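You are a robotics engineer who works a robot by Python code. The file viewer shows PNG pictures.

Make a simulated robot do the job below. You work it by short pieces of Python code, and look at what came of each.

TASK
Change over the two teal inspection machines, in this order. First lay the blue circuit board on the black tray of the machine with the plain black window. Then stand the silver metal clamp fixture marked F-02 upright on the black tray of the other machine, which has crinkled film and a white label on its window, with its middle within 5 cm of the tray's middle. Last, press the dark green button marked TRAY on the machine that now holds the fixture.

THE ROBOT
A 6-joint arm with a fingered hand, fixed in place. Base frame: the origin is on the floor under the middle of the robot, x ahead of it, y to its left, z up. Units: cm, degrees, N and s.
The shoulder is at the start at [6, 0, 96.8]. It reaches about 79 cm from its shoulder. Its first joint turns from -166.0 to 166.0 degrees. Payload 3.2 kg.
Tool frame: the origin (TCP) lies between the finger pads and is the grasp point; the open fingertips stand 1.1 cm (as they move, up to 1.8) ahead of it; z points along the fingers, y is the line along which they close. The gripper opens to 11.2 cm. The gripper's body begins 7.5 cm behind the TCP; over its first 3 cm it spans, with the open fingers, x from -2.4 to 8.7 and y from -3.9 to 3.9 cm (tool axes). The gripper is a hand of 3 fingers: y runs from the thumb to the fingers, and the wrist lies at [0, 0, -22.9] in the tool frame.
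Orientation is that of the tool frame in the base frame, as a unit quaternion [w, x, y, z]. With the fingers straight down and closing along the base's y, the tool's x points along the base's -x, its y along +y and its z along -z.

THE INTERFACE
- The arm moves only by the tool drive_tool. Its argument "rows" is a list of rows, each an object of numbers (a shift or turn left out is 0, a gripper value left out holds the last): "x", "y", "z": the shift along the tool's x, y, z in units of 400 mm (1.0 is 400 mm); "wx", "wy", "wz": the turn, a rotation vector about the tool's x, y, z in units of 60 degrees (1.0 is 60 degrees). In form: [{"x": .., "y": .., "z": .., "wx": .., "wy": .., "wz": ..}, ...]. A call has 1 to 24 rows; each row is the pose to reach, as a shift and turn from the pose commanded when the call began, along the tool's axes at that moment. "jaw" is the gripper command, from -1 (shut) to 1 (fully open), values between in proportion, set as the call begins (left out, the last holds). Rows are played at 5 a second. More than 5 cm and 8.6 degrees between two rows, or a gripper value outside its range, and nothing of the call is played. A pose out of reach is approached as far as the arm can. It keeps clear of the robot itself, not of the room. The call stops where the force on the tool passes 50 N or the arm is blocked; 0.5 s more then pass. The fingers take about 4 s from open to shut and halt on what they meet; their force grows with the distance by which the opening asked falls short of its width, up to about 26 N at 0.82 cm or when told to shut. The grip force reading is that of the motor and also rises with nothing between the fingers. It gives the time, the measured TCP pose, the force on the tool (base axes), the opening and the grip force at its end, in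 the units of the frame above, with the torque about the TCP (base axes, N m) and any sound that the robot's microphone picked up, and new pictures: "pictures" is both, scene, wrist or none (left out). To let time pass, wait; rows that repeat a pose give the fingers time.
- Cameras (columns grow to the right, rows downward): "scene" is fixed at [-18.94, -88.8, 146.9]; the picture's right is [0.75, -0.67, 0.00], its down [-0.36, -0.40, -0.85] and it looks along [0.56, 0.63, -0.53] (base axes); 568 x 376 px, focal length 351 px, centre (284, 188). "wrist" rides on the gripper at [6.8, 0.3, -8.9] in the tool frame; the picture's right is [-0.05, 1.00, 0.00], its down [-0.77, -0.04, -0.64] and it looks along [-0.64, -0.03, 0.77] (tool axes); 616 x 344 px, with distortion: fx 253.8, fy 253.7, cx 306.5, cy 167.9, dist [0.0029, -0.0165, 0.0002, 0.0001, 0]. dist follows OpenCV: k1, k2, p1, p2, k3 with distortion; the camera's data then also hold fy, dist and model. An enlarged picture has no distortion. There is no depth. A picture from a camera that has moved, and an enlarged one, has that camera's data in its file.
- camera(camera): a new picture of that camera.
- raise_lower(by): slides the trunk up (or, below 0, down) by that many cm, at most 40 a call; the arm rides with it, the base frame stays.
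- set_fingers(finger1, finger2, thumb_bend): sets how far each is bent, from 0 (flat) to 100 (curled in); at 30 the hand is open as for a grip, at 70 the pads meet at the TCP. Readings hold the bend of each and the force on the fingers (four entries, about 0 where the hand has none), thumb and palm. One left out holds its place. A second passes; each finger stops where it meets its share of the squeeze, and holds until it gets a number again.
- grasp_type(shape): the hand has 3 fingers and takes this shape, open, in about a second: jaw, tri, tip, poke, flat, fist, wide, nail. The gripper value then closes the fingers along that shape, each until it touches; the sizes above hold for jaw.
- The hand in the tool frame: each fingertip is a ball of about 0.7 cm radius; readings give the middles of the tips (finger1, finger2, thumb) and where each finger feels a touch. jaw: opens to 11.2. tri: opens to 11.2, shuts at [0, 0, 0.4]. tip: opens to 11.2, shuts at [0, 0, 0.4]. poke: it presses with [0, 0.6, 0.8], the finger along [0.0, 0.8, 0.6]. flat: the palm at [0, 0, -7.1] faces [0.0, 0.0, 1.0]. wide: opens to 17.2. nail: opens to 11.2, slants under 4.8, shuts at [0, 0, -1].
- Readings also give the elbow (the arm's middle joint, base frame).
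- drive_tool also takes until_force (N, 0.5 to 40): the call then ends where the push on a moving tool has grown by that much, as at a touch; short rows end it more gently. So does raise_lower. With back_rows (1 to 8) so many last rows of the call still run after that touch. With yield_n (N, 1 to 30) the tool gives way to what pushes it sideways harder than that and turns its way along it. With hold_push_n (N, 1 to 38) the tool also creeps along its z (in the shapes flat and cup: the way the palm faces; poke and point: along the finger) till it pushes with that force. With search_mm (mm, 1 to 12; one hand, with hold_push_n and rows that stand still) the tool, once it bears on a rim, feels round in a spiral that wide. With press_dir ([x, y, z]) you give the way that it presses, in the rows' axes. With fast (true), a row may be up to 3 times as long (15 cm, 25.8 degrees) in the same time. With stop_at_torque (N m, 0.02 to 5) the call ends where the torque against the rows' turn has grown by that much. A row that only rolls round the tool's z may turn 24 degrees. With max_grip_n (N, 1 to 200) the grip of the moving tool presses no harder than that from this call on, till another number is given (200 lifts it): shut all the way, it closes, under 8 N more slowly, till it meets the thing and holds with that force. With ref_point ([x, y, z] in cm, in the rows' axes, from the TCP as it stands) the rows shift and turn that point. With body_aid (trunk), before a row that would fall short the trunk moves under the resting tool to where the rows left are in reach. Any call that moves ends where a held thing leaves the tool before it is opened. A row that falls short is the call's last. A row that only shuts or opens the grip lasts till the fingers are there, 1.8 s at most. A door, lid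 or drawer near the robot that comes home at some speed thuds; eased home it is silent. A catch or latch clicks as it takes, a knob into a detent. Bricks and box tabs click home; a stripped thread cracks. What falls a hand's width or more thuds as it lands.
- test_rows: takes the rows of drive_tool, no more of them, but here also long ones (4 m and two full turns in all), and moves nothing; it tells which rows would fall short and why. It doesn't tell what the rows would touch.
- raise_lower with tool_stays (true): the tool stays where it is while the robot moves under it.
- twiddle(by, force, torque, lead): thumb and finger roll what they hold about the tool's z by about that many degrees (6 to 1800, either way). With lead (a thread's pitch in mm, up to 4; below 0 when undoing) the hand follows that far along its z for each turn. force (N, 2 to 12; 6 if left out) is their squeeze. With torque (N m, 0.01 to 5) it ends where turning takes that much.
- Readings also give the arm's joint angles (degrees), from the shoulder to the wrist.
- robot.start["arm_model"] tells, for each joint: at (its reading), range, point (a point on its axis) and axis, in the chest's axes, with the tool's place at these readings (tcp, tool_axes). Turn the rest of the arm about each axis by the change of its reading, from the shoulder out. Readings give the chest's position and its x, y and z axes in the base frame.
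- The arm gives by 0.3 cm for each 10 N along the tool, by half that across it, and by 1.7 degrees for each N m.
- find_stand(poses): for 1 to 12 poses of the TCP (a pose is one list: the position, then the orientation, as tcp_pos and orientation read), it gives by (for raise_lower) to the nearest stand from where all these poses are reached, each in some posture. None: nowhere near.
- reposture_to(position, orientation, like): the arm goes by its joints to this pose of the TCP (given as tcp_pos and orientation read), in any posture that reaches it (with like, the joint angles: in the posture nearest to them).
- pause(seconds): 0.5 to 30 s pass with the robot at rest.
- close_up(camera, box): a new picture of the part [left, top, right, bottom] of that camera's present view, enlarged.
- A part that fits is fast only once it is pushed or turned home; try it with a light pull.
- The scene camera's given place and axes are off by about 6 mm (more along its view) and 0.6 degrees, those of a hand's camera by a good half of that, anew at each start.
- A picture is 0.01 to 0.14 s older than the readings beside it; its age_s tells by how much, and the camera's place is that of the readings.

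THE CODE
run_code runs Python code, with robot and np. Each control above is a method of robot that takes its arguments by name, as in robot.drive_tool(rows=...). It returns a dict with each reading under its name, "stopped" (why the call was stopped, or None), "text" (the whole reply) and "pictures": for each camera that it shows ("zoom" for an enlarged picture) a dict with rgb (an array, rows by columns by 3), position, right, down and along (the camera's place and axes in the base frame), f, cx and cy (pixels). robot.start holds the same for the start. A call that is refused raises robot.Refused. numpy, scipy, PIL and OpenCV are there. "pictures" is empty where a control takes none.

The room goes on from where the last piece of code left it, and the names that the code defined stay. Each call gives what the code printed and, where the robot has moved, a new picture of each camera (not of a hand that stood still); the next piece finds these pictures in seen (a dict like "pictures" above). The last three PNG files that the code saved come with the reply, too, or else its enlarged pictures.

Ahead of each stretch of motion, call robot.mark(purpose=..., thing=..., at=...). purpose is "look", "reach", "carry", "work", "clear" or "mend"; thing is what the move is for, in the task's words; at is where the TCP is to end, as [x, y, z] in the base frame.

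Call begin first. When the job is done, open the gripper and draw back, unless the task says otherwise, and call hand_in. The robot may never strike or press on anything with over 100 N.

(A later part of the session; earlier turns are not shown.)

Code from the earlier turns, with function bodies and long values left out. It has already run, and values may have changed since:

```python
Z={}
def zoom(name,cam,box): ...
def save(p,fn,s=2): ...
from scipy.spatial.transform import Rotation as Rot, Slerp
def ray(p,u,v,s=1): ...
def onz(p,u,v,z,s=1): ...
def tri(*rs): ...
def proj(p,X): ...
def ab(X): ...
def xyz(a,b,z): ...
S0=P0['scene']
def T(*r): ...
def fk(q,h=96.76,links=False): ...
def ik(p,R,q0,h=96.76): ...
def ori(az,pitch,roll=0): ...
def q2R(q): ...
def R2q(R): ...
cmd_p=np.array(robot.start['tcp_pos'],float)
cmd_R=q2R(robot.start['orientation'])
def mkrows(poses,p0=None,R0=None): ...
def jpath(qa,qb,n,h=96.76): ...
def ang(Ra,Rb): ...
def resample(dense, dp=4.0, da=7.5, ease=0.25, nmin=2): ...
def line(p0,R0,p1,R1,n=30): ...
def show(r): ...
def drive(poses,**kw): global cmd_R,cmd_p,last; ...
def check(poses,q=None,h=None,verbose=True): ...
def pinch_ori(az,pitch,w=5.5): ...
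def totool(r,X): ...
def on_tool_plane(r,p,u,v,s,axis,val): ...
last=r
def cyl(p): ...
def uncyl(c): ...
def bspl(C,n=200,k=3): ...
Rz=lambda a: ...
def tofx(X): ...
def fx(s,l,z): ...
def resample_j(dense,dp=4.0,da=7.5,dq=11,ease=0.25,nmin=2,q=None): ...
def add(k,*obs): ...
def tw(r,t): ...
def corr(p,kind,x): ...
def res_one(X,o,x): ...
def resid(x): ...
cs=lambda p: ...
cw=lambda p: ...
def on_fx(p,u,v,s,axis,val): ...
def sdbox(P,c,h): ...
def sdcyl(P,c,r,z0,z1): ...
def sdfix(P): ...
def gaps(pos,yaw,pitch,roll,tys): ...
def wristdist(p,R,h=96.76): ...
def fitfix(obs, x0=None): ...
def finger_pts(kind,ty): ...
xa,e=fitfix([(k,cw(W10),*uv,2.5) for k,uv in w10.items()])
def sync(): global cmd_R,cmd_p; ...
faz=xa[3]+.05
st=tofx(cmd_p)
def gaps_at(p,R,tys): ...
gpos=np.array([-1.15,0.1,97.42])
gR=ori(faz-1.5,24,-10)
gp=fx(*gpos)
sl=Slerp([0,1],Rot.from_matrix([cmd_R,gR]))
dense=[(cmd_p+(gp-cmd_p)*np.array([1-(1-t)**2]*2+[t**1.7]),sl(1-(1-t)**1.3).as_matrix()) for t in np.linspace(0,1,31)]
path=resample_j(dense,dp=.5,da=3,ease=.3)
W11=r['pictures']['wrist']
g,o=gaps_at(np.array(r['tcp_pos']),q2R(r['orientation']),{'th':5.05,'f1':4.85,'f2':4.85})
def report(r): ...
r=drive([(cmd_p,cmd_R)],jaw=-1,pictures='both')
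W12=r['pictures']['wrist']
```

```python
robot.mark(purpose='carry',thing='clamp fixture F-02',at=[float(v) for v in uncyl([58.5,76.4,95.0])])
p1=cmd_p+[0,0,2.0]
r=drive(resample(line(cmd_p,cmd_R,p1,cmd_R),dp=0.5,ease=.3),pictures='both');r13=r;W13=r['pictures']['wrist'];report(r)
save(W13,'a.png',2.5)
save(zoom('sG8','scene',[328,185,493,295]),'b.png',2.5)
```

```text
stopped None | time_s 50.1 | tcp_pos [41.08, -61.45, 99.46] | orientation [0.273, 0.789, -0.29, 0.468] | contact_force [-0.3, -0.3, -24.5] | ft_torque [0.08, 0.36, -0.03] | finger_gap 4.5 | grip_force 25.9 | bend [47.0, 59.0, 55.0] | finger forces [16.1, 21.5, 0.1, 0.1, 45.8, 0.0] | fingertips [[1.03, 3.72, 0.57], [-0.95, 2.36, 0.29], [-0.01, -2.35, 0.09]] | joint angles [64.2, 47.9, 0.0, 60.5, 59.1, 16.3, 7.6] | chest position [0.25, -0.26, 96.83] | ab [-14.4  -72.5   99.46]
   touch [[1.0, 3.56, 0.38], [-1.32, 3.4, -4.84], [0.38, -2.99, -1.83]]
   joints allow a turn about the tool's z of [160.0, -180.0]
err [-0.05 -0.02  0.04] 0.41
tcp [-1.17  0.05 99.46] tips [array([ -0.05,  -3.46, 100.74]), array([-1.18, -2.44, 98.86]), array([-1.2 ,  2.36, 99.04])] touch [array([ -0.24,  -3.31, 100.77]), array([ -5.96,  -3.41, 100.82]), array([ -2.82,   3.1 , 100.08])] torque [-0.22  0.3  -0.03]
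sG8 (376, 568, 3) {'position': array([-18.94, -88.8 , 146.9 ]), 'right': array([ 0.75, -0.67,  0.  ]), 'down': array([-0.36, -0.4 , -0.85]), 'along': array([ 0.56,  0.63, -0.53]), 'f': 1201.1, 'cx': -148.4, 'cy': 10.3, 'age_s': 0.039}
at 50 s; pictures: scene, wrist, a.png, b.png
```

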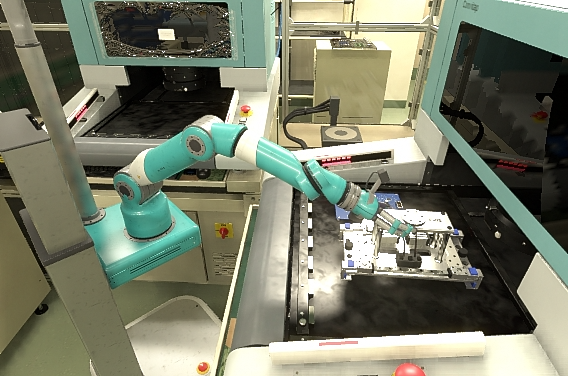

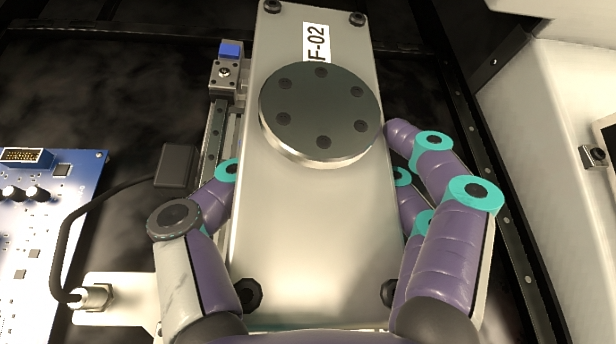

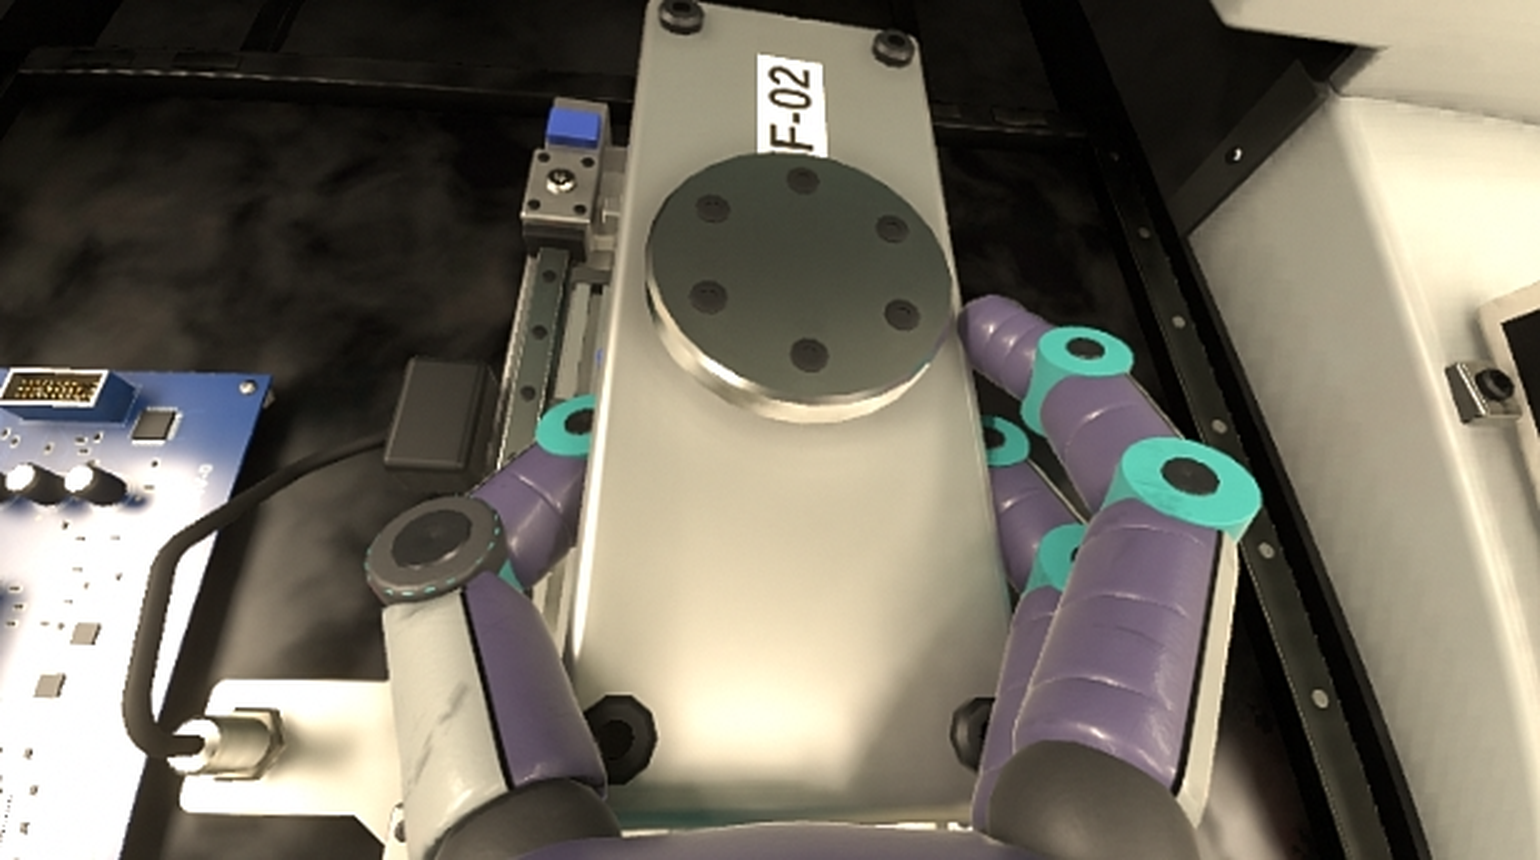

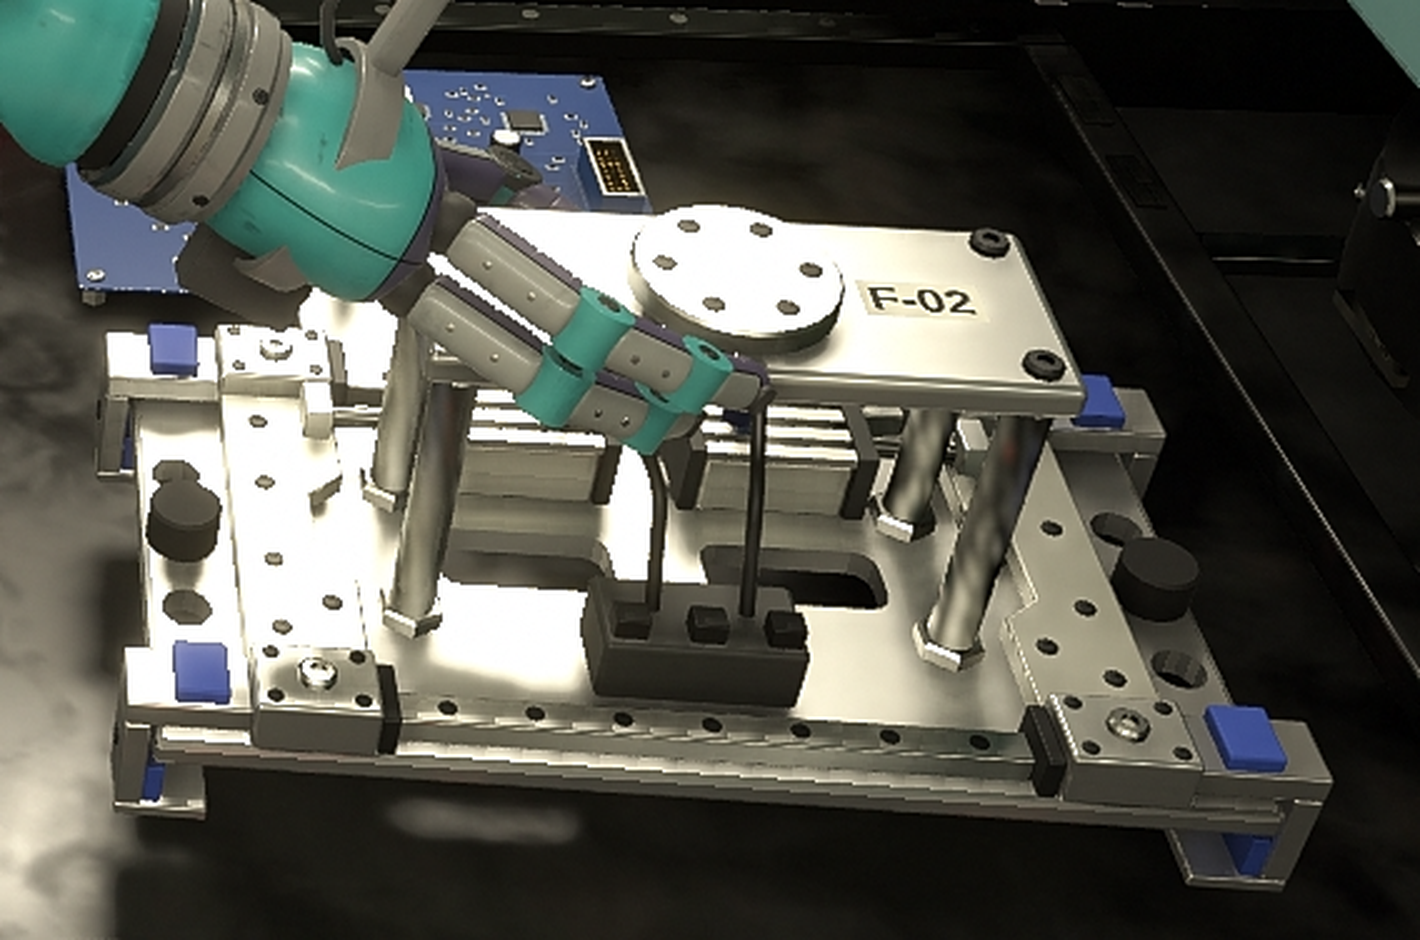

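```python
w13={'sFL':(681,12),'sFR':(894,42),'d1':(809,355),'d2':(709,297),'d3':(713,208),'d4':(803,180),'d5':(891,228),'d6':(902,314),'cs FL':(561,181)}
s13={'sFL':(990,237),'sFR':(1045,359),'cs FR':(1128,723),'cs NL':(276,347),'carriage screw NR':(318,672),'knob near':(186,506),'knob far':(1159,565)}
x13,e=fitfix([(k,cw(W13),*uv,2.5) for k,uv in w13.items()]+[(k,cs(Z['sG8']),*uv,2.5) for k,uv in s13.items()]);print(tofx(x13[:3]),x13[3]-faz,x13[4:],e)
R13=Rot.from_euler('ZYX',x13[3:],degrees=True).as_matrix()
sync()
relp=cmd_R.T@(x13[:3]-cmd_p);relR=cmd_R.T@R13     # fixture in the commanded tool frame
def hand_for(az,pitch=0,roll=0): return Rot.from_euler('ZYX',[az,pitch,roll],degrees=True).as_matrix()@relR.T
def height(a,b):
    h=0
    if b<-35 and -50<a<42:
        h=86.2
        if b>-53.5: h=88.8
        if 2<a<18 and -81<b<-59: h=89.2
        if a>21.5 or a<-36: h=95.6+0.2*(-b-59.3)
    if a>44 and -34<b<62:
        h=83.85
        if a<62: h=86.5
        if b<-13 or b>43: h=92.8+0.23*(a-59.6)
    return h
FP_=np.array([[s,l,86.2-98.46] for s in np.linspace(-14.8,14.8,9) for l in (-7.4,-3,3,7.4)]+[[-8,11.5,88.5-98.46],[-5,11.5,88.5-98.46]])
def clear(p,R):
    X=(p+R@relp)+FP_@(R@relR).T;A=np.array([ab(x) for x in X])
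    return min(z-height(a,b) for a,b,z in A),A[:,0].max(),A[:,1].min()
c0=cyl(cmd_p);print(c0)
C=[[*c0,x13[3],x13[4],x13[5]],[c0[0]+.5,66,106,x13[3]+.5,-1,1],[-52,58,114,-41,-1.5,0],[-35,55,115,-26,-1.5,0],[-5,55,114.5,-2,-1.5,0],[28,55,113,25,-1.5,0],[50,56,112.5,45,-1.5,0],[58.5,63,107,53,-1.5,0],[58.6,73.5,99.5,55,-1.5,0]]
dense=[(uncyl(c),hand_for(*c[3:])) for c in bspl(C,120)]
path=resample_j(dense,dp=3.9,da=6,dq=10,ease=.17);print(len(path))
q=np.array(last['joint angles'])
for p,R in path:
    q,e=ik(p,R,q);print(ab(p),q.round(0),round(e,2),np.round(clear(p,R),1))
```

```text
[  0.06   0.02 100.58] 1.9200753036883569 [-0.23  2.27] 0.02493600119441999
sync 15 0.35 [0.04 0.05 0.  ] 0.08
[-60.19  70.74  99.42]
48
[-14.23 -72.39  99.59] [64. 48.  0. 61. 61. 16.  6.] 0.0 [  1.9  -2.3 -88.7]
[-14.07 -72.05 100.12] [64. 47.  0. 62. 62. 16.  5.] 0.0 [  2.5  -2.2 -88.4]
[-13.76 -71.46 100.99] [64. 45.  0. 64. 62. 16.  5.] 0.0 [  3.3  -1.9 -87.8]
[-13.23 -70.65 102.2 ] [64. 42.  0. 67. 62. 16.  4.] 0.0 [  4.5  -1.4 -87. ]
[-12.4  -69.62 103.72] [63. 38.  0. 70. 62. 15.  5.] 0.0 [  6.1  -0.7 -85.9]
[-11.15 -68.41 105.5 ] [63. 34.  0. 74. 60. 15.  6.] 0.0 [  7.8   0.5 -84.7]
[ -9.37 -67.06 107.46] [61. 30.  0. 77. 57. 15. 10.] 0.0 [  9.5   2.1 -83.3]
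[ -6.96 -65.61 109.45] [59. 25.  0. 81. 52. 15. 15.] 0.0 [  9.2   4.4 -82.1]
[ -4.04 -64.21 111.24] [57. 21.  0. 84. 46. 16. 20.] 0.0 [ 10.9   7.1 -80.9]
[ -0.84 -62.96 112.64] [54. 17.  0. 86. 41. 16. 26.] 0.0 [ 12.3  10.1 -80. ]
[  2.6  -61.88 113.64] [50. 14.  0. 88. 36. 16. 31.] 0.0 [ 13.3  13.3 -79.1]
[  6.18 -60.94 114.25] [46. 12.  0. 90. 33. 16. 34.] 0.0 [ 13.9  16.7 -78.5]
[  9.81 -60.08 114.57] [42. 11.  0. 91. 30. 16. 38.] 0.0 [ 14.3  21.1 -77.8]
[ 13.42 -59.18 114.71] [38. 10.  0. 92. 27. 15. 41.] 0.0 [  5.8  25.4 -77. ]
[ 17.02 -58.18 114.76] [34.  9.  0. 92. 23. 14. 45.] 0.0 [  5.9  29.7 -76.1]
[ 20.55 -57.03 114.77] [30.  9.  0. 93. 19. 14. 50.] 0.0 [  5.7  34.  -75. ]
[ 24.   -55.72 114.75] [25.  9.  0. 93. 15. 13. 55.] 0.0 [  5.6  38.  -73.7]
[ 27.34 -54.23 114.71] [21.  8.  0. 93. 10. 13. 61.] 0.0 [  5.9  41.9 -72.1]
[ 30.56 -52.57 114.64] [17.  8.  0. 94.  4. 12. 67.] 0.0 [  6.2  45.7 -70.3]
[ 33.64 -50.73 114.56] [13.  8.  0. 94. -1. 12. 73.] 0.0 [  6.5  49.2 -68.3]
[ 36.58 -48.73 114.47] [ 9.  8.  0. 94. -8. 12. 79.] 0.0 [  6.8  52.6 -66.1]
[ 39.39 -46.54 114.36] [  4.   8.   0.  94. -14.  12.  86.] 0.0 [  8.1  55.8 -63.6]
[ 42.05 -44.19 114.24] [  0.   8.   0.  95. -20.  12.  93.] 0.0 [  8.9  58.8 -60.9]
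[ 44.56 -41.65 114.1 ] [ -4.   8.   0.  95. -26.  12.  99.] 0.0 [  9.6  61.6 -58. ]
[ 46.93 -38.93 113.96] [ -8.   9.   0.  95. -32.  12. 105.] 0.0 [ 10.4  64.3 -54.9]
[ 49.14 -36.03 113.82] [-12.   9.   0.  95. -37.  12. 111.] 0.0 [ 10.5  66.7 -51.5]
[ 51.17 -32.97 113.66] [-16.   9.   0.  95. -43.  13. 116.] 0.0 [  8.7  68.9 -48. ]
[ 53.02 -29.77 113.51] [-21.   9.   0.  95. -47.  13. 121.] 0.0 [  7.4  70.8 -44.2]
[ 54.67 -26.43 113.35] [-25.   9.   0.  96. -51.  14. 125.] 0.0 [  6.9  72.5 -40.2]
[ 56.1  -23.   113.21] [-29.   9.   0.  96. -55.  15. 129.] 0.0 [  6.4  73.9 -36.1]
[ 57.32 -19.49 113.07] [-33.  10.   0.  96. -58.  15. 131.] 0.0 [  6.   75.1 -31.9]
[ 58.34 -15.93 112.92] [-37.  10.   0.  95. -60.  16. 134.] 0.0 [  5.7  76.  -27.5]
[ 59.21 -12.32 112.73] [-42.  10.   0.  95. -63.  16. 136.] 0.0 [  5.8  76.7 -23.1]
[ 59.98  -8.7  112.46] [-46.  11.   0.  95. -65.  17. 138.] 0.0 [  5.3  77.2 -18.6]
[ 60.72  -5.08 112.03] [-49.  13.   0.  94. -67.  17. 141.] 0.0 [  4.7  77.6 -14.1]
[ 61.53  -1.5  111.38] [-53.  14.   0.  93. -70.  17. 144.] 0.0 [13.4 78.1 -9.6]
[ 62.55   1.97 110.4 ] [-56.  17.   0.  91. -73.  17. 148.] 0.0 [12.4 79.  -5.8]
[ 63.99   5.15 109.  ] [-59.  21.   0.  87. -77.  16. 151.] 0.0 [11.  80.8 -3.2]
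[ 65.94   7.78 107.22] [-61.  27.   0.  83. -79.  16. 154.] 0.0 [ 9.3 82.9 -1.1]
[ 68.25   9.78 105.26] [-62.  33.   0.  76. -79.  15. 154.] 0.0 [ 7.3 85.4  0.6]
[ 70.47  11.12 103.46] [-62.  39.   0.  69. -74.  15. 149.] 0.0 [ 5.5 87.7  1.7]
[ 72.23  11.91 102.09] [-62.  45.   0.  63. -68.  15. 142.] 0.0 [ 4.1 89.5  2.4]
[ 73.45  12.37 101.17] [-62.  48.   0.  58. -62.  15. 136.] 0.0 [ 3.2 90.8  2.7]
[ 74.33  12.66 100.5 ] [-62.  51.   0.  54. -57.  15. 131.] 0.0 [ 2.6 91.7  3. ]
[ 74.92  12.83 100.07] [-62.  53.   0.  51. -54.  16. 127.] 0.0 [ 2.1 92.3  3.1]
[75.34 12.94 99.75] [-62.  55.   0.  48. -51.  17. 124.] 0.0 [ 1.8 92.7  3.2]
[75.6  13.02 99.56] [-62.  56.   0.  47. -49.  17. 122.] 0.0 [ 1.6 93.   3.3]
[75.68 13.04 99.5 ] [-62.  56.   0.  46. -49.  17. 121.] 0.0 [ 1.5 93.1  3.3]
at 50 s; pictures: scene, wrist
```

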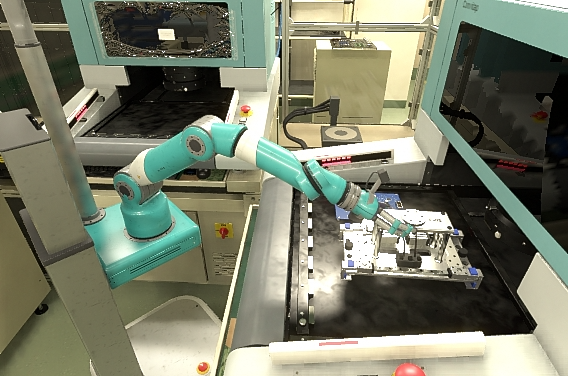

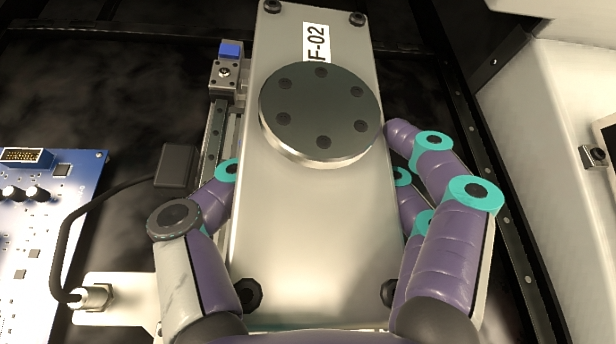

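```python
C=[[*c0,x13[3],x13[4],x13[5]],[c0[0]+.5,66,106,x13[3]+.5,-1,1],[-52,58,114,-41,-1,0],[-35,56,115,-25,-1,0],[-5,56,115,0,-1,0],[28,56,114,27,-1,0],[50,57,113.5,47.5,-1,0],[58.5,63,108,55,-1,0],[58.6,73.5,100,55.5,-1.5,0]]
dense=[(uncyl(c),hand_for(*c[3:])) for c in bspl(C,120)]
L=np.r_[0,np.cumsum([np.linalg.norm(b[0]-a[0]) for a,b in zip(dense[:-1],dense[1:])])];k=int(np.searchsorted(L,L[-1]*.52))
pa=resample_j(dense[:k+1],dp=4.3,da=7,dq=11,ease=.2);qm=check(pa,verbose=False)
pb=resample_j(dense[k:],dp=4.3,da=7,dq=11,ease=.2,q=qm);print(len(pa),len(pb))
q=np.array(last['joint angles']);Q=[]
for p,R in pa+pb:
    q,e=ik(p,R,q);Q.append(q)
Q=np.array(Q);print(Q.min(0),Q.max(0),np.abs(np.diff(Q,axis=0)).max(0),min(clear(*x)[0] for x in (pa+pb)[4:-6]))
t=robot.test_rows(rows=mkrows((pa+pb)[1::2][:24]));print(t['text'])
if max(len(pa),len(pb))<=24 and 'every row is in reach' in t['text']:
    r=drive(pa)
    if not r['stopped'] and r['fingertips'][2][1]>-2.8 and r['fingertips'][1][1]<2.8 and r['contact_force'][2]<-20:
        r=drive(pb,pictures='both');r14=r;W14=r['pictures']['wrist']
        save(W14,'a.png',2.5)
        save(zoom('sA3','scene',[100,70,240,163]),'b.png',2.5)
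```

```text
23 22
[-61.66  10.32   0.    45.71 -65.3   13.44   4.33] [ 64.17  55.73   0.    91.05  62.31  17.6  139.96] [4.61 7.29 0.   8.47 6.73 1.14 7.22] 5.378637432833131
every row is in reach
fingertips at the last pose, as now bent (base frame): [[47.7, 61.2, 101.7], [46.2, 61.0, 99.7], [42.3, 63.9, 99.8]]
stopped None | time_s 55.4 | tcp_pos [62.02, 3.45, 114.8] | orientation [0.049, 0.827, 0.109, 0.549] | contact_force [0.2, 0.3, -23.2] | ft_torque [-0.22, 0.27, 0.02] | finger_gap 4.44 | grip_force 26.2 | bend [48.0, 59.0, 55.0] | finger forces [15.5, 21.2, 0.1, 0.0, 45.5, 0.0] | fingertips [[1.01, 3.75, 0.46], [-1.01, 2.16, 0.27], [0.05, -2.28, 0.09]] | joint angles [-4.2, 10.1, 0.0, 90.2, -11.8, 14.9, 82.2] | chest position [0.22, 0.04, 96.81] | ab [ 46.29 -41.42 114.8 ]
   touch [[1.02, 3.42, 0.51], [-0.64, 3.21, -1.03], [0.34, -3.02, -1.96]]
   joints allow a turn about the tool's z of [90.0, -250.0]
err [0.12 0.1  0.12] 0.15
stopped None | time_s 61.0 | tcp_pos [44.41, 62.79, 100.18] | orientation [-0.183, 0.706, 0.44, 0.524] | contact_force [0.2, -0.4, -24.5] | ft_torque [-0.42, 0.06, 0.01] | finger_gap 4.39 | grip_force 26.4 | bend [48.0, 60.0, 56.0] | finger forces [15.4, 22.1, 0.0, 0.0, 46.3, 0.1] | fingertips [[1.01, 3.75, 0.46], [-1.01, 2.16, 0.27], [-0.03, -2.18, 0.17]] | joint angles [-61.5, 54.5, 0.0, 47.4, -46.2, 16.7, 118.2] | chest position [0.17, 0.25, 96.81] | ab [ 75.8   13.   100.18]
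   touch [[1.01, 3.27, 0.53], [-0.66, 3.08, -0.83], [0.37, -3.11, -2.04]]
   joints allow a turn about the tool's z of [60.0, -290.0]
err [0.12 0.05 0.18] 0.28
sA3 (376, 568, 3) {'position': array([-18.94, -88.8 , 146.9 ]), 'right': array([ 0.75, -0.67,  0.  ]), 'down': array([-0.36, -0.4 , -0.85]), 'along': array([ 0.56,  0.63, -0.53]), 'f': 1420.6, 'cx': 744.9, 'cy': 477.1, 'age_s': 0.026}
at 61 s; pictures: scene, wrist, a.png, b.png
```

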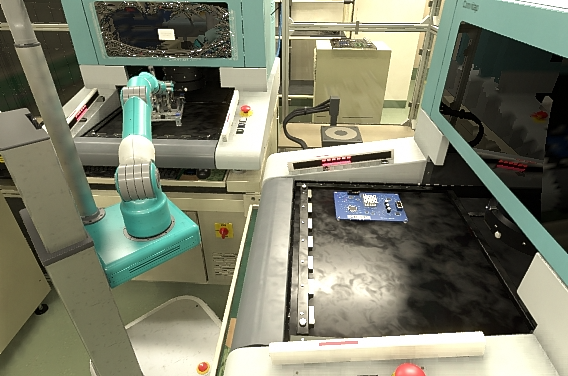

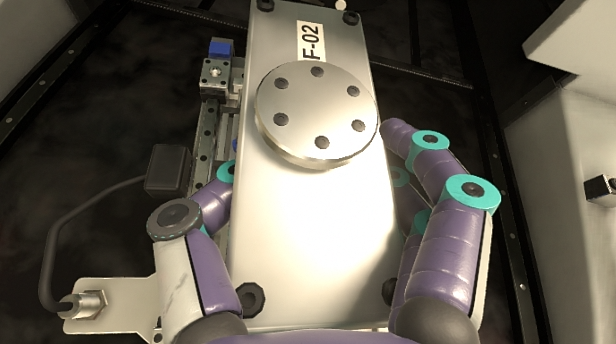

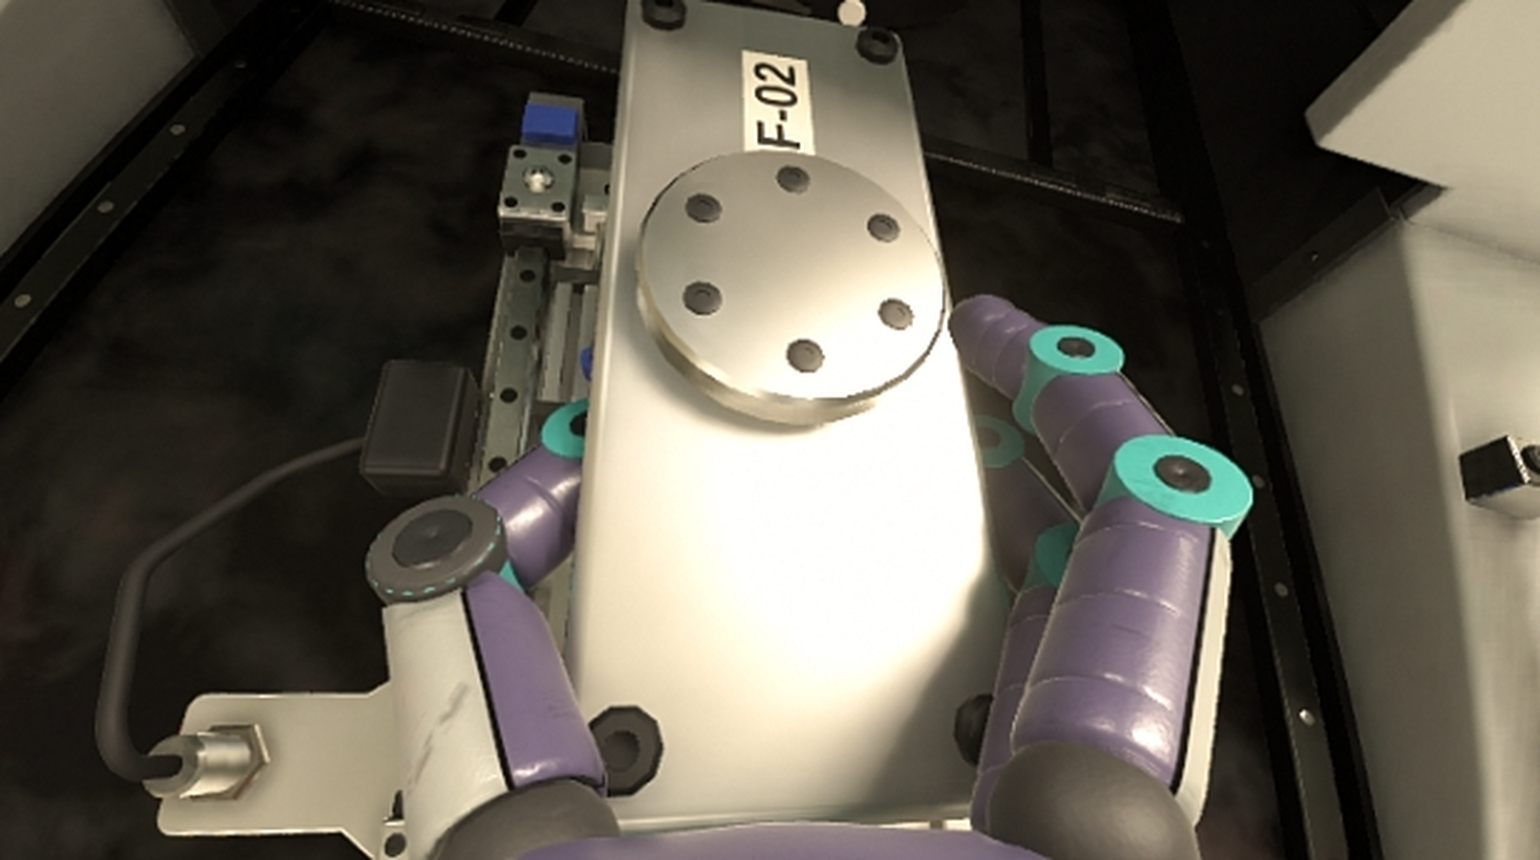

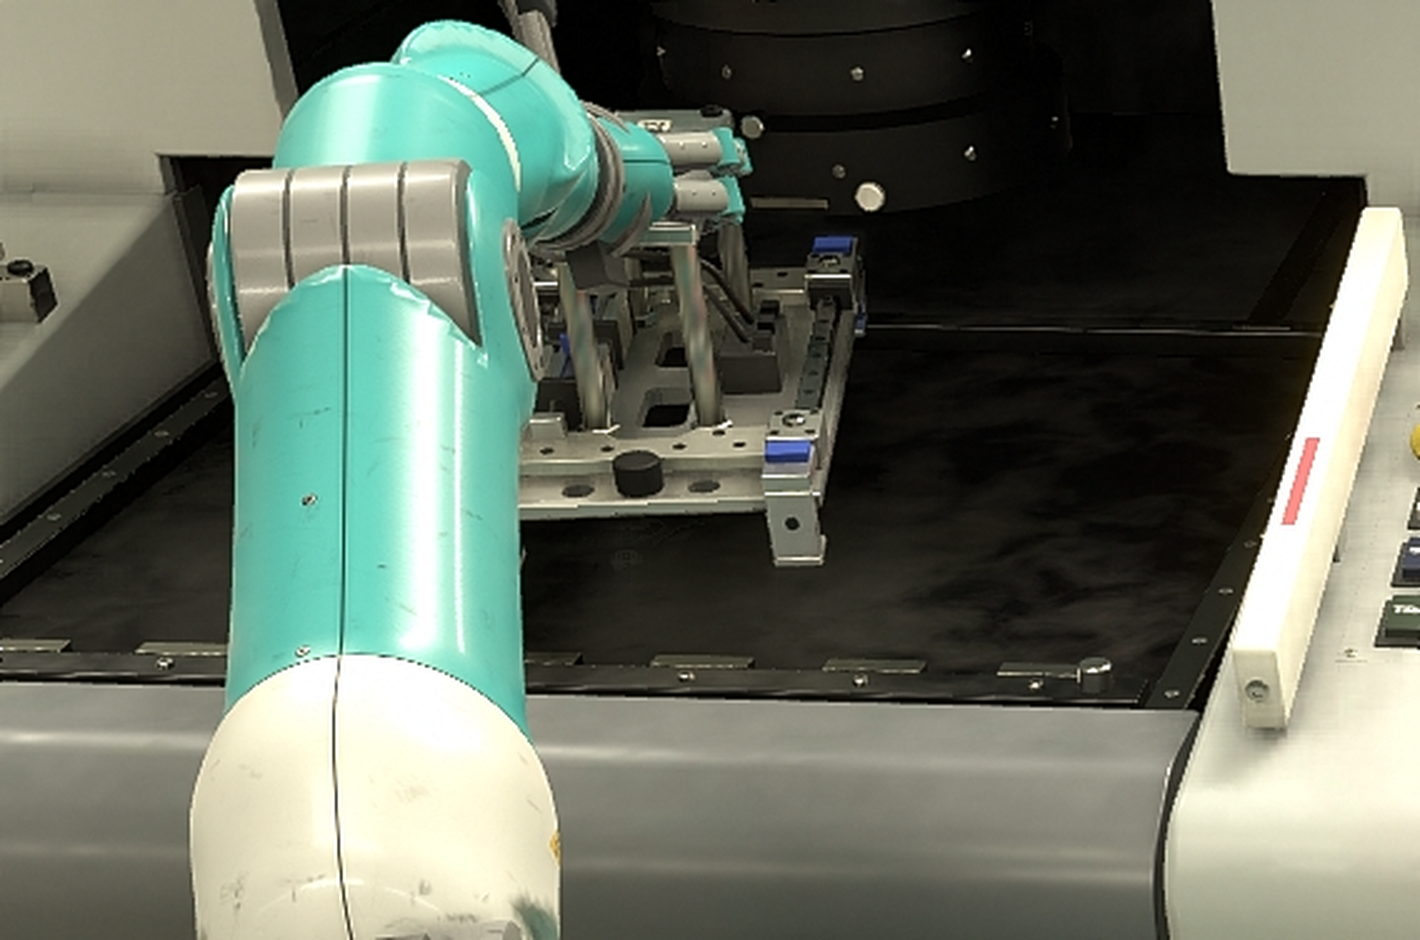

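```python
w14={'sFL':(663,8),'sFR':(878,42),'d1':(805,355),'d2':(702,298),'d3':(704,208),'d4':(793,179),'d5':(883,227),'d6':(896,314),'cs FL':(538,178),'top screw NL':(621,751)}
s14={'carriage screw NR':(794,418),'knob near':(637,459),'sFR':(714,109)}
for obs in ([(k,cw(W14),*uv,2.5) for k,uv in w14.items()],[(k,cw(W14),*uv,2.5) for k,uv in w14.items()]+[(k,cs(Z['sA3']),*uv,2.5) for k,uv in s14.items()]):
    x14,e=fitfix(obs,[45,63,101,55,0,0]);print(ab(x14[:3]),x14[3:],e)
for k,(u,v,z) in {'back top R':(1183,217,85.2),'back top L':(335,2,85.2),'back outer':(1150,190,85.2),'rail L':(177,129,85.2),'rail L2':(22,300,85.2),'rail R':(1307,716,85.2),'rail R2':(1238,390,85.2)}.items(): print(k,ab(onz(cw(W14),u,v,z,2.5)))
R14=Rot.from_euler('ZYX',x14[3:],degrees=True).as_matrix()
sync()
relp=cmd_R.T@(x14[:3]-cmd_p);relR=cmd_R.T@R14
zc=83.85+12.2
for az,pit,a_ in ((55,-1.5,79.4),(55,-1.5,79.7),(55,-2,79.8),(55,-2,80.0),(57,-2,80.0)):
    Rf=hand_for(az,pit,0);pf=xyz(a_,14.6,zc)-Rf@relp
    print(az,pit,a_,ab(pf),[round(wristdist(pf+[0,0,dz],Rf),2) for dz in (0,.5,1)],ik(pf,Rf,last['joint angles'])[0],robot.test_rows(rows=mkrows([(pf+[0,0,.8],Rf),(pf,Rf)]))['text'][:150])
```

```text
[ 76.85  13.12 101.29] [57.35 -1.94  1.37] 0.009117886898735276
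[ 76.84  13.13 101.3 ] [57.26 -1.87  1.62] 0.015614150130606502
back top R [104.96 -11.8   85.2 ]
back top L [104.48  41.88  85.2 ]
back outer [106.76  -9.77  85.2 ]
rail L [92.   43.53 85.2 ]
rail L2 [80.99 43.45 85.2 ]
rail R [ 75.53 -12.77  85.2 ]
rail R2 [ 91.95 -12.89  85.2 ]
sync 15 0.28 [ 0.03 -0.01  0.11] 0.1
55 -1.5 79.4 [78.25 14.5  94.87] [np.float64(56.19), np.float64(56.25), np.float64(56.32)] [-63.36  76.39   0.    14.   -40.47  30.87 103.74] every row is in reach
fingertips at the last pose, as now bent (base frame): [[48.4, 64.2, 96.4], [46.9, 64.1, 94.3], [43.4, 66.9, 94.3]]
55 -1.5 79.7 [78.55 14.5  94.87] [np.float64(56.47), np.float64(56.54), np.float64(56.6)] [-63.21  76.54   0.    14.   -40.31  30.22 103.9 ] would fall short: row 1, 2 (row 1: the arm is stretched; short by 0.6 cm and 0.0 degrees; the last pose is in reach with the trunk moved by 5.0 cm; wi
55 -2 79.8 [78.66 14.5  94.86] [np.float64(56.48), np.float64(56.54), np.float64(56.61)] [-63.19  76.74   0.    14.   -40.93  29.52 104.9 ] would fall short: row 1, 2 (row 1: the arm is stretched; short by 0.6 cm and 0.0 degrees; the last pose is in reach with the trunk moved by 5.0 cm; wi
55 -2 80.0 [78.86 14.5  94.86] [np.float64(56.67), np.float64(56.73), np.float64(56.8)] [-63.09  76.83   0.    14.   -40.83  29.09 105.01] would fall short: row 1, 2 (row 1: the arm is stretched; short by 0.9 cm and 1.0 degrees; the last pose is in reach with the trunk moved by 5.0 cm; wi
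57 -2 80.0 [78.86 14.46 94.86] [np.float64(56.49), np.float64(56.55), np.float64(56.62)] [-62.36  76.75   0.    14.   -35.37  27.82  99.65] would fall short: row 1, 2 (row 1: the arm is stretched; short by 0.6 cm and 0.0 degrees; the last pose is in reach with the trunk moved by 5.0 cm; wi
at 61 s; pictures: scene, wrist
```

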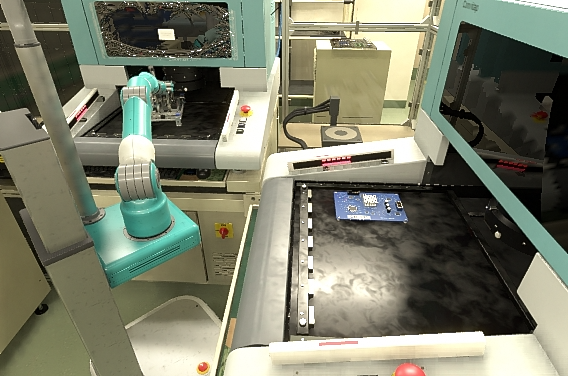

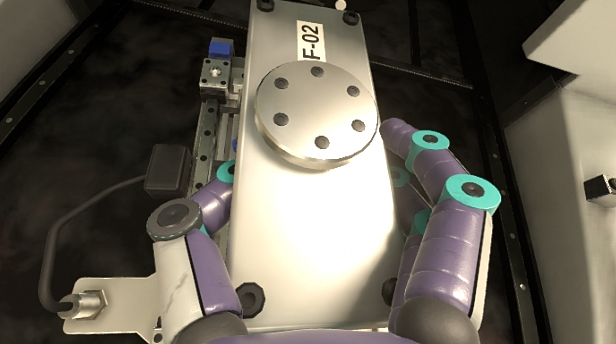

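```python
Rf=hand_for(56.5,-2,0);pf=xyz(79.3,14.5,zc)-Rf@relp
print([round(wristdist(pf+[0,0,dz],Rf),2) for dz in (0,.5,1,1.6)])
robot.mark(purpose='carry',thing='clamp fixture F-02',at=[float(v) for v in pf])
pup=pf+xyz(-.15,0,1.6)
Cp=[cmd_p,(cmd_p+pup)/2+xyz(.7,.4,.5),pup];sl=Slerp([0,1],Rot.from_matrix([cmd_R,Rf]))
dense=[(p,sl(t).as_matrix()) for p,t in zip(bspl(Cp,30),np.linspace(0,1,31))]
r=drive(resample_j(dense,dp=1.0,dq=5,ease=.3))
r=drive(resample(line(cmd_p,cmd_R,pf+xyz(.15,0,-1.6),Rf),dp=.2,ease=0),until_force=21,pictures='both');r15=r;W15=r['pictures']['wrist']
save(W15,'a.png',2.5)
save(zoom('sA4','scene',[120,80,215,143]),'b.png',2.5)
```

```text
[np.float64(55.84), np.float64(55.9), np.float64(55.97), np.float64(56.05)]
stopped None | time_s 62.9 | tcp_pos [45.11, 65.12, 96.54] | orientation [-0.167, 0.706, 0.439, 0.53] | contact_force [0.5, 0.2, -23.9] | ft_torque [-0.35, 0.03, 0.01] | finger_gap 4.38 | grip_force 26.3 | bend [48.0, 60.0, 56.0] | finger forces [15.1, 21.7, 0.0, 0.0, 45.1, 0.0] | fingertips [[1.01, 3.75, 0.46], [-1.01, 2.16, 0.27], [-0.03, -2.18, 0.17]] | joint angles [-62.8, 67.8, 0.0, 28.1, -43.2, 24.1, 109.9] | chest position [0.17, 0.25, 96.81] | ab [77.94 14.15 96.54]
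   touch [[0.93, 3.35, 0.54], [-0.66, 3.11, -0.79], [0.44, -3.11, -2.09]]
   joints allow a turn about the tool's z of [80.0, -280.0]
err [ 0.11 -0.2   0.08] 0.45
stopped stopped in row 13: the force on the tool changed by as much as was asked; the commanded pose now lies on the row's line, as far along as the tool got | time_s 65.9 | tcp_pos [44.53, 64.75, 95.07] | orientation [-0.162, 0.71, 0.445, 0.521] | contact_force [-1.1, -1.5, -17.9] | ft_torque [-0.69, 0.01, -0.01] | finger_gap 4.29 | grip_force 26.0 | bend [48.0, 59.0, 56.0] | finger forces [14.6, 25.3, 0.1, 0.0, 49.9, 0.0] | fingertips [[1.01, 3.75, 0.46], [-1.01, 2.16, 0.27], [-0.04, -2.09, 0.02]] | joint angles [-63.0, 65.9, 0.0, 34.1, -47.2, 21.9, 115.3] | chest position [0.01, 0.18, 96.76] | ab [77.27 14.3  95.07]
   touch [[1.02, 3.25, 0.52], [-1.31, 3.52, -4.59], [0.41, -3.1, -2.12]]
   joints allow a turn about the tool's z of [60.0, -290.0]
   stopped in row 13 the force on the tool changed by as much as was asked; the commanded pose now lies on the row's line, as far along as the tool got
err [-0.68 -0.78  1.81] 1.8
sA4 (376, 568, 3) {'position': array([-18.94, -88.8 , 146.9 ]), 'right': array([ 0.75, -0.67,  0.  ]), 'down': array([-0.36, -0.4 , -0.85]), 'along': array([ 0.56,  0.63, -0.53]), 'f': 2097.1, 'cx': 979.3, 'cy': 644.6, 'age_s': 0.041}
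at 66 s; pictures: scene, wrist, a.png, b.png
```

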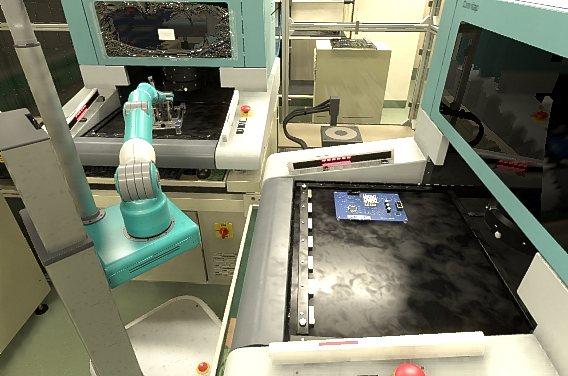

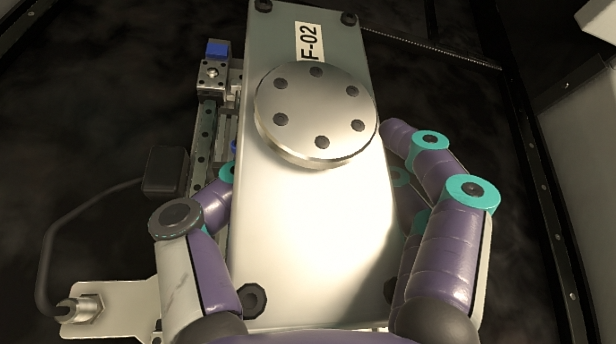

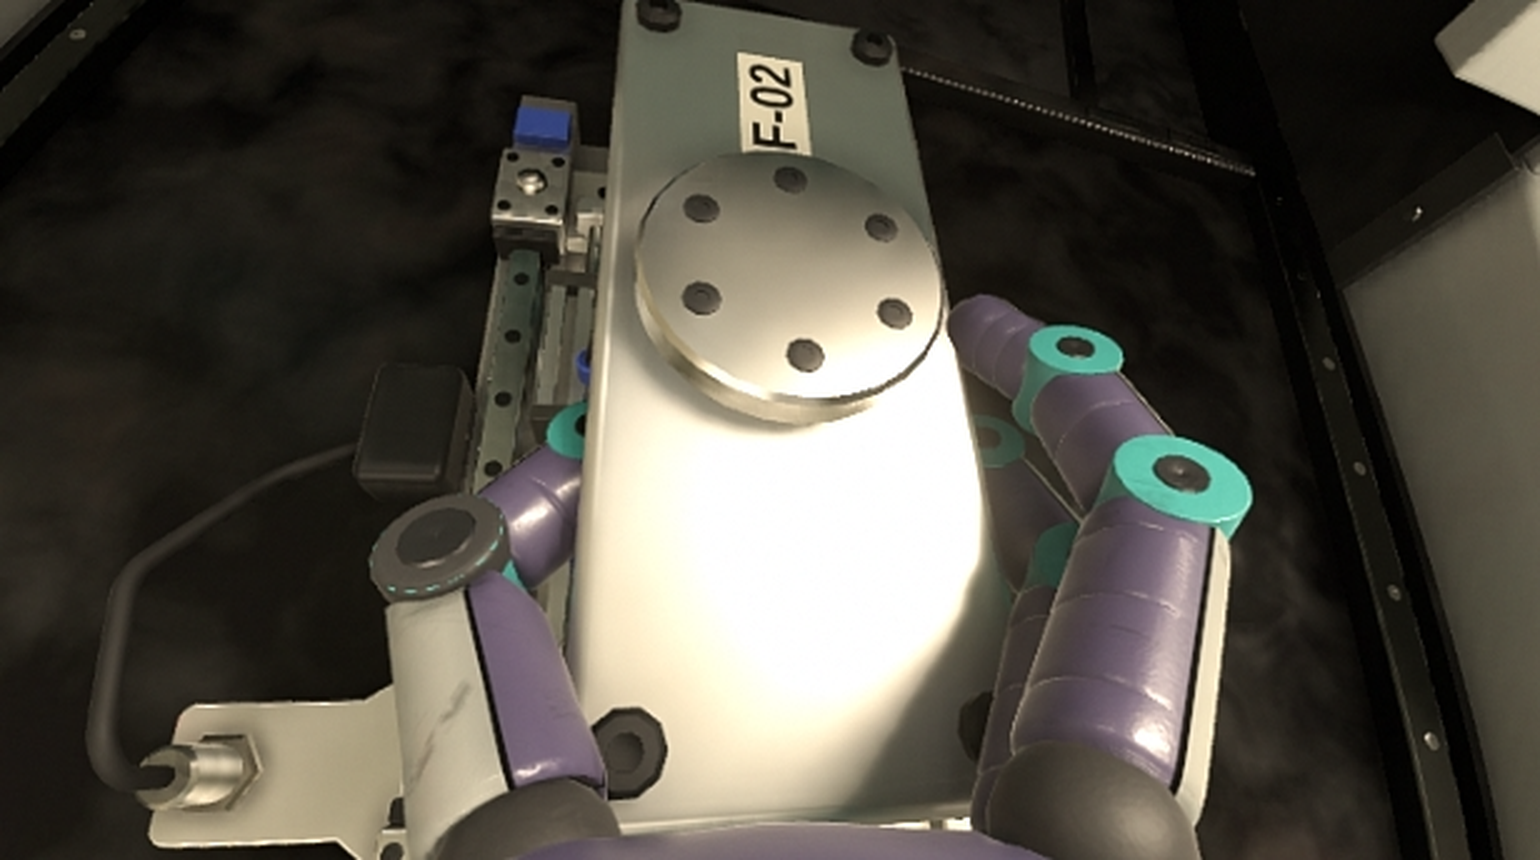

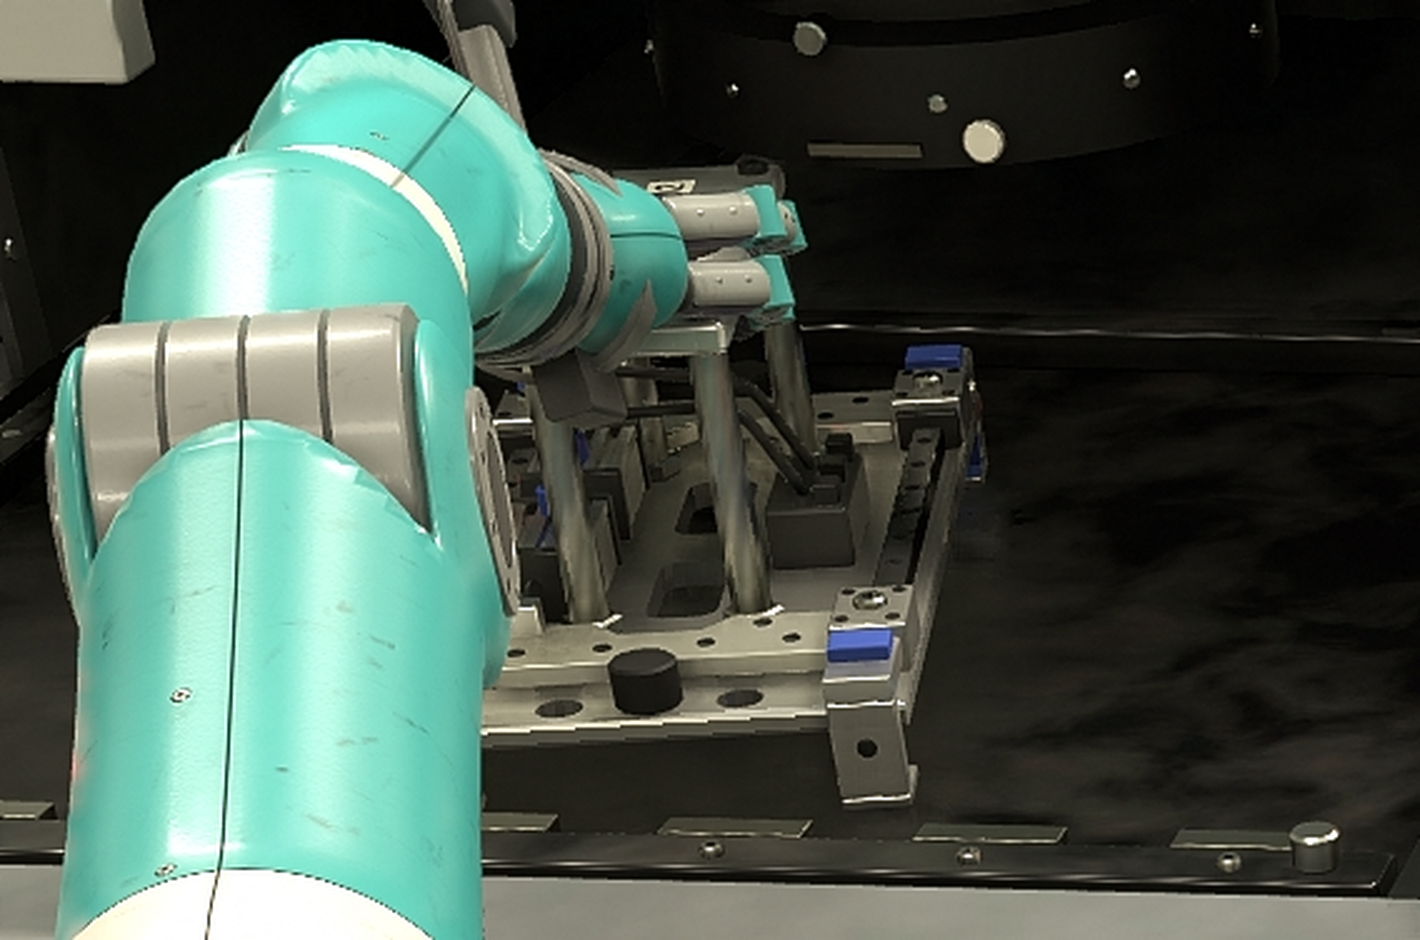

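```python
w15={'sFL':(658,11),'sFR':(873,45),'d1':(805,355),'d2':(701,298),'d3':(702,208),'d4':(790,179),'d5':(880,227),'d6':(895,314),'cs FL':(531,182),'top screw NL':(625,752)}
s15={'carriage screw NR':(869,599),'knob near':(643,661),'cs FR':(929,381)}
x15,e=fitfix([(k,cw(W15),*uv,2.5) for k,uv in w15.items()]+[(k,cs(Z['sA4']),*uv,2.5) for k,uv in s15.items()],[45,63,96,55,0,0]);print(ab(x15[:3]),x15[3:],e)
R15=Rot.from_euler('ZYX',x15[3:],degrees=True).as_matrix()
for s_ in (-14.6,14.6):
    for l_ in (-7.2,7.2): print(s_,l_,ab(x15[:3]+R15@[s_,l_,86.2-98.46]))
sync();print(ab(cmd_p),wristdist(cmd_p,cmd_R),ang(cmd_R,Rf))
print(r15['text'])
```

```text
[78.58 14.59 96.16] [57.03  0.32  0.45] 0.022981899274174596
-14.6 -7.2 [65.71  4.59 83.92]
-14.6 7.2 [62.71 18.67 84.04]
14.6 -7.2 [94.27 10.67 83.76]
14.6 7.2 [91.27 24.76 83.87]
sync 15 0.28 [ 0.28  0.29 -0.19] 0.68
[77.67 14.3  94.88] 55.57498960501236 1.1215120457217127
time_s: 65.9
tcp_pos: [44.53, 64.75, 95.07]
orientation: [-0.162, 0.71, 0.445, 0.521]
contact_force: [-1.1, -1.5, -17.9]
ft_torque: [-0.69, 0.01, -0.01]
finger_gap: 4.29
grip_force: 26.0
shape: jaw
bend: [48.0, 59.0, 56.0]
finger forces: [14.6, 25.3, 0.1, 0.0, 49.9, 0.0]
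fingertips: [[1.01, 3.75, 0.46], [-1.01, 2.16, 0.27], [-0.04, -2.09, 0.02]]
touch: [[1.02, 3.25, 0.52], [-1.31, 3.52, -4.59], [0.41, -3.1, -2.12]]
joint angles: [-63.0, 65.9, 0.0, 34.1, -47.2, 21.9, 115.3]
elbow: [18.91, 25.18, 105.99]
joints allow a turn about the tool's z of: [60.0, -290.0]
trunk travel left (down, up): [-45.1, 13.9]
chest position: [0.01, 0.18, 96.76]
chest axes: [[1.0, 0.0, -0.001], [0.0, 1.0, -0.0019], [0.001, 0.0019, 1.0]]
stopped in row 13: the force on the tool changed by as much as was asked; the commanded pose now lies on the row's line, as far along as the tool got
at 66 s; pictures: scene, wrist
```

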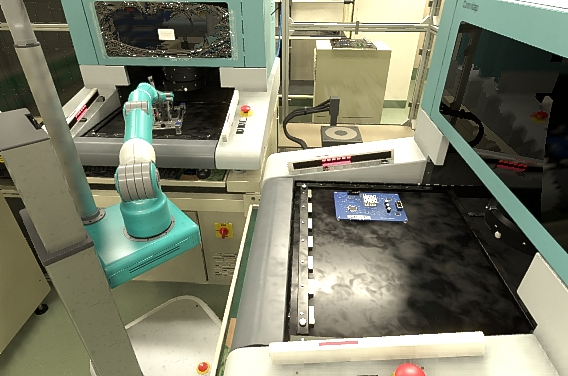

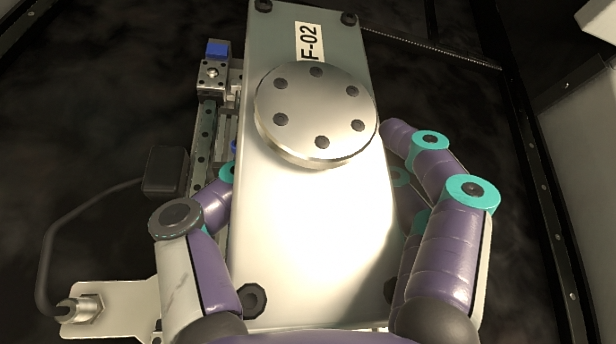

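```python
print([ab(onz(cs(S0),u,v,77,3)) for u,v in ((598,690),(500,595),(320,810))])
robot.mark(purpose='carry',thing='clamp fixture F-02',at=[float(v) for v in xyz(78.7,14.4,95.0)])
r=robot.raise_lower(by=7,tool_stays=True);last=r;show(r)
cmd_p=np.array(r['tcp_pos'],float);cmd_R=q2R(r['orientation']);sync()
h=r['chest position'][2];print(ab(cmd_p),wristdist(cmd_p,cmd_R,h))
```

```text
[array([  7.98, -18.06,  77.  ]), array([24.81, -1.86, 77.  ]), array([-10.46,   2.63,  77.  ])]
stopped None | time_s 67.5 | tcp_pos [44.52, 64.71, 95.07] | orientation [-0.161, 0.71, 0.445, 0.521] | contact_force [0.8, 2.1, -15.0] | ft_torque [-0.73, 0.08, -0.02] | finger_gap 4.28 | grip_force 26.1 | bend [48.0, 59.0, 56.0] | finger forces [14.5, 24.8, 0.0, 0.0, 48.1, 0.1] | fingertips [[1.01, 3.75, 0.46], [-1.01, 2.16, 0.27], [-0.04, -2.09, 0.02]] | joint angles [-62.9, 70.3, 0.0, 39.9, -75.4, 15.1, 148.1] | chest position [0.15, 0.17, 103.63] | ab [77.24 14.28 95.07]
   touch [[1.02, 3.28, 0.38], [-1.32, 3.52, -4.55], [0.38, -3.1, -2.17]]
sync 15 0.28 [ 0.29  0.33 -0.19] 0.75
[77.67 14.3  94.88] 55.114326056312315
at 68 s; pictures: scene, wrist
```

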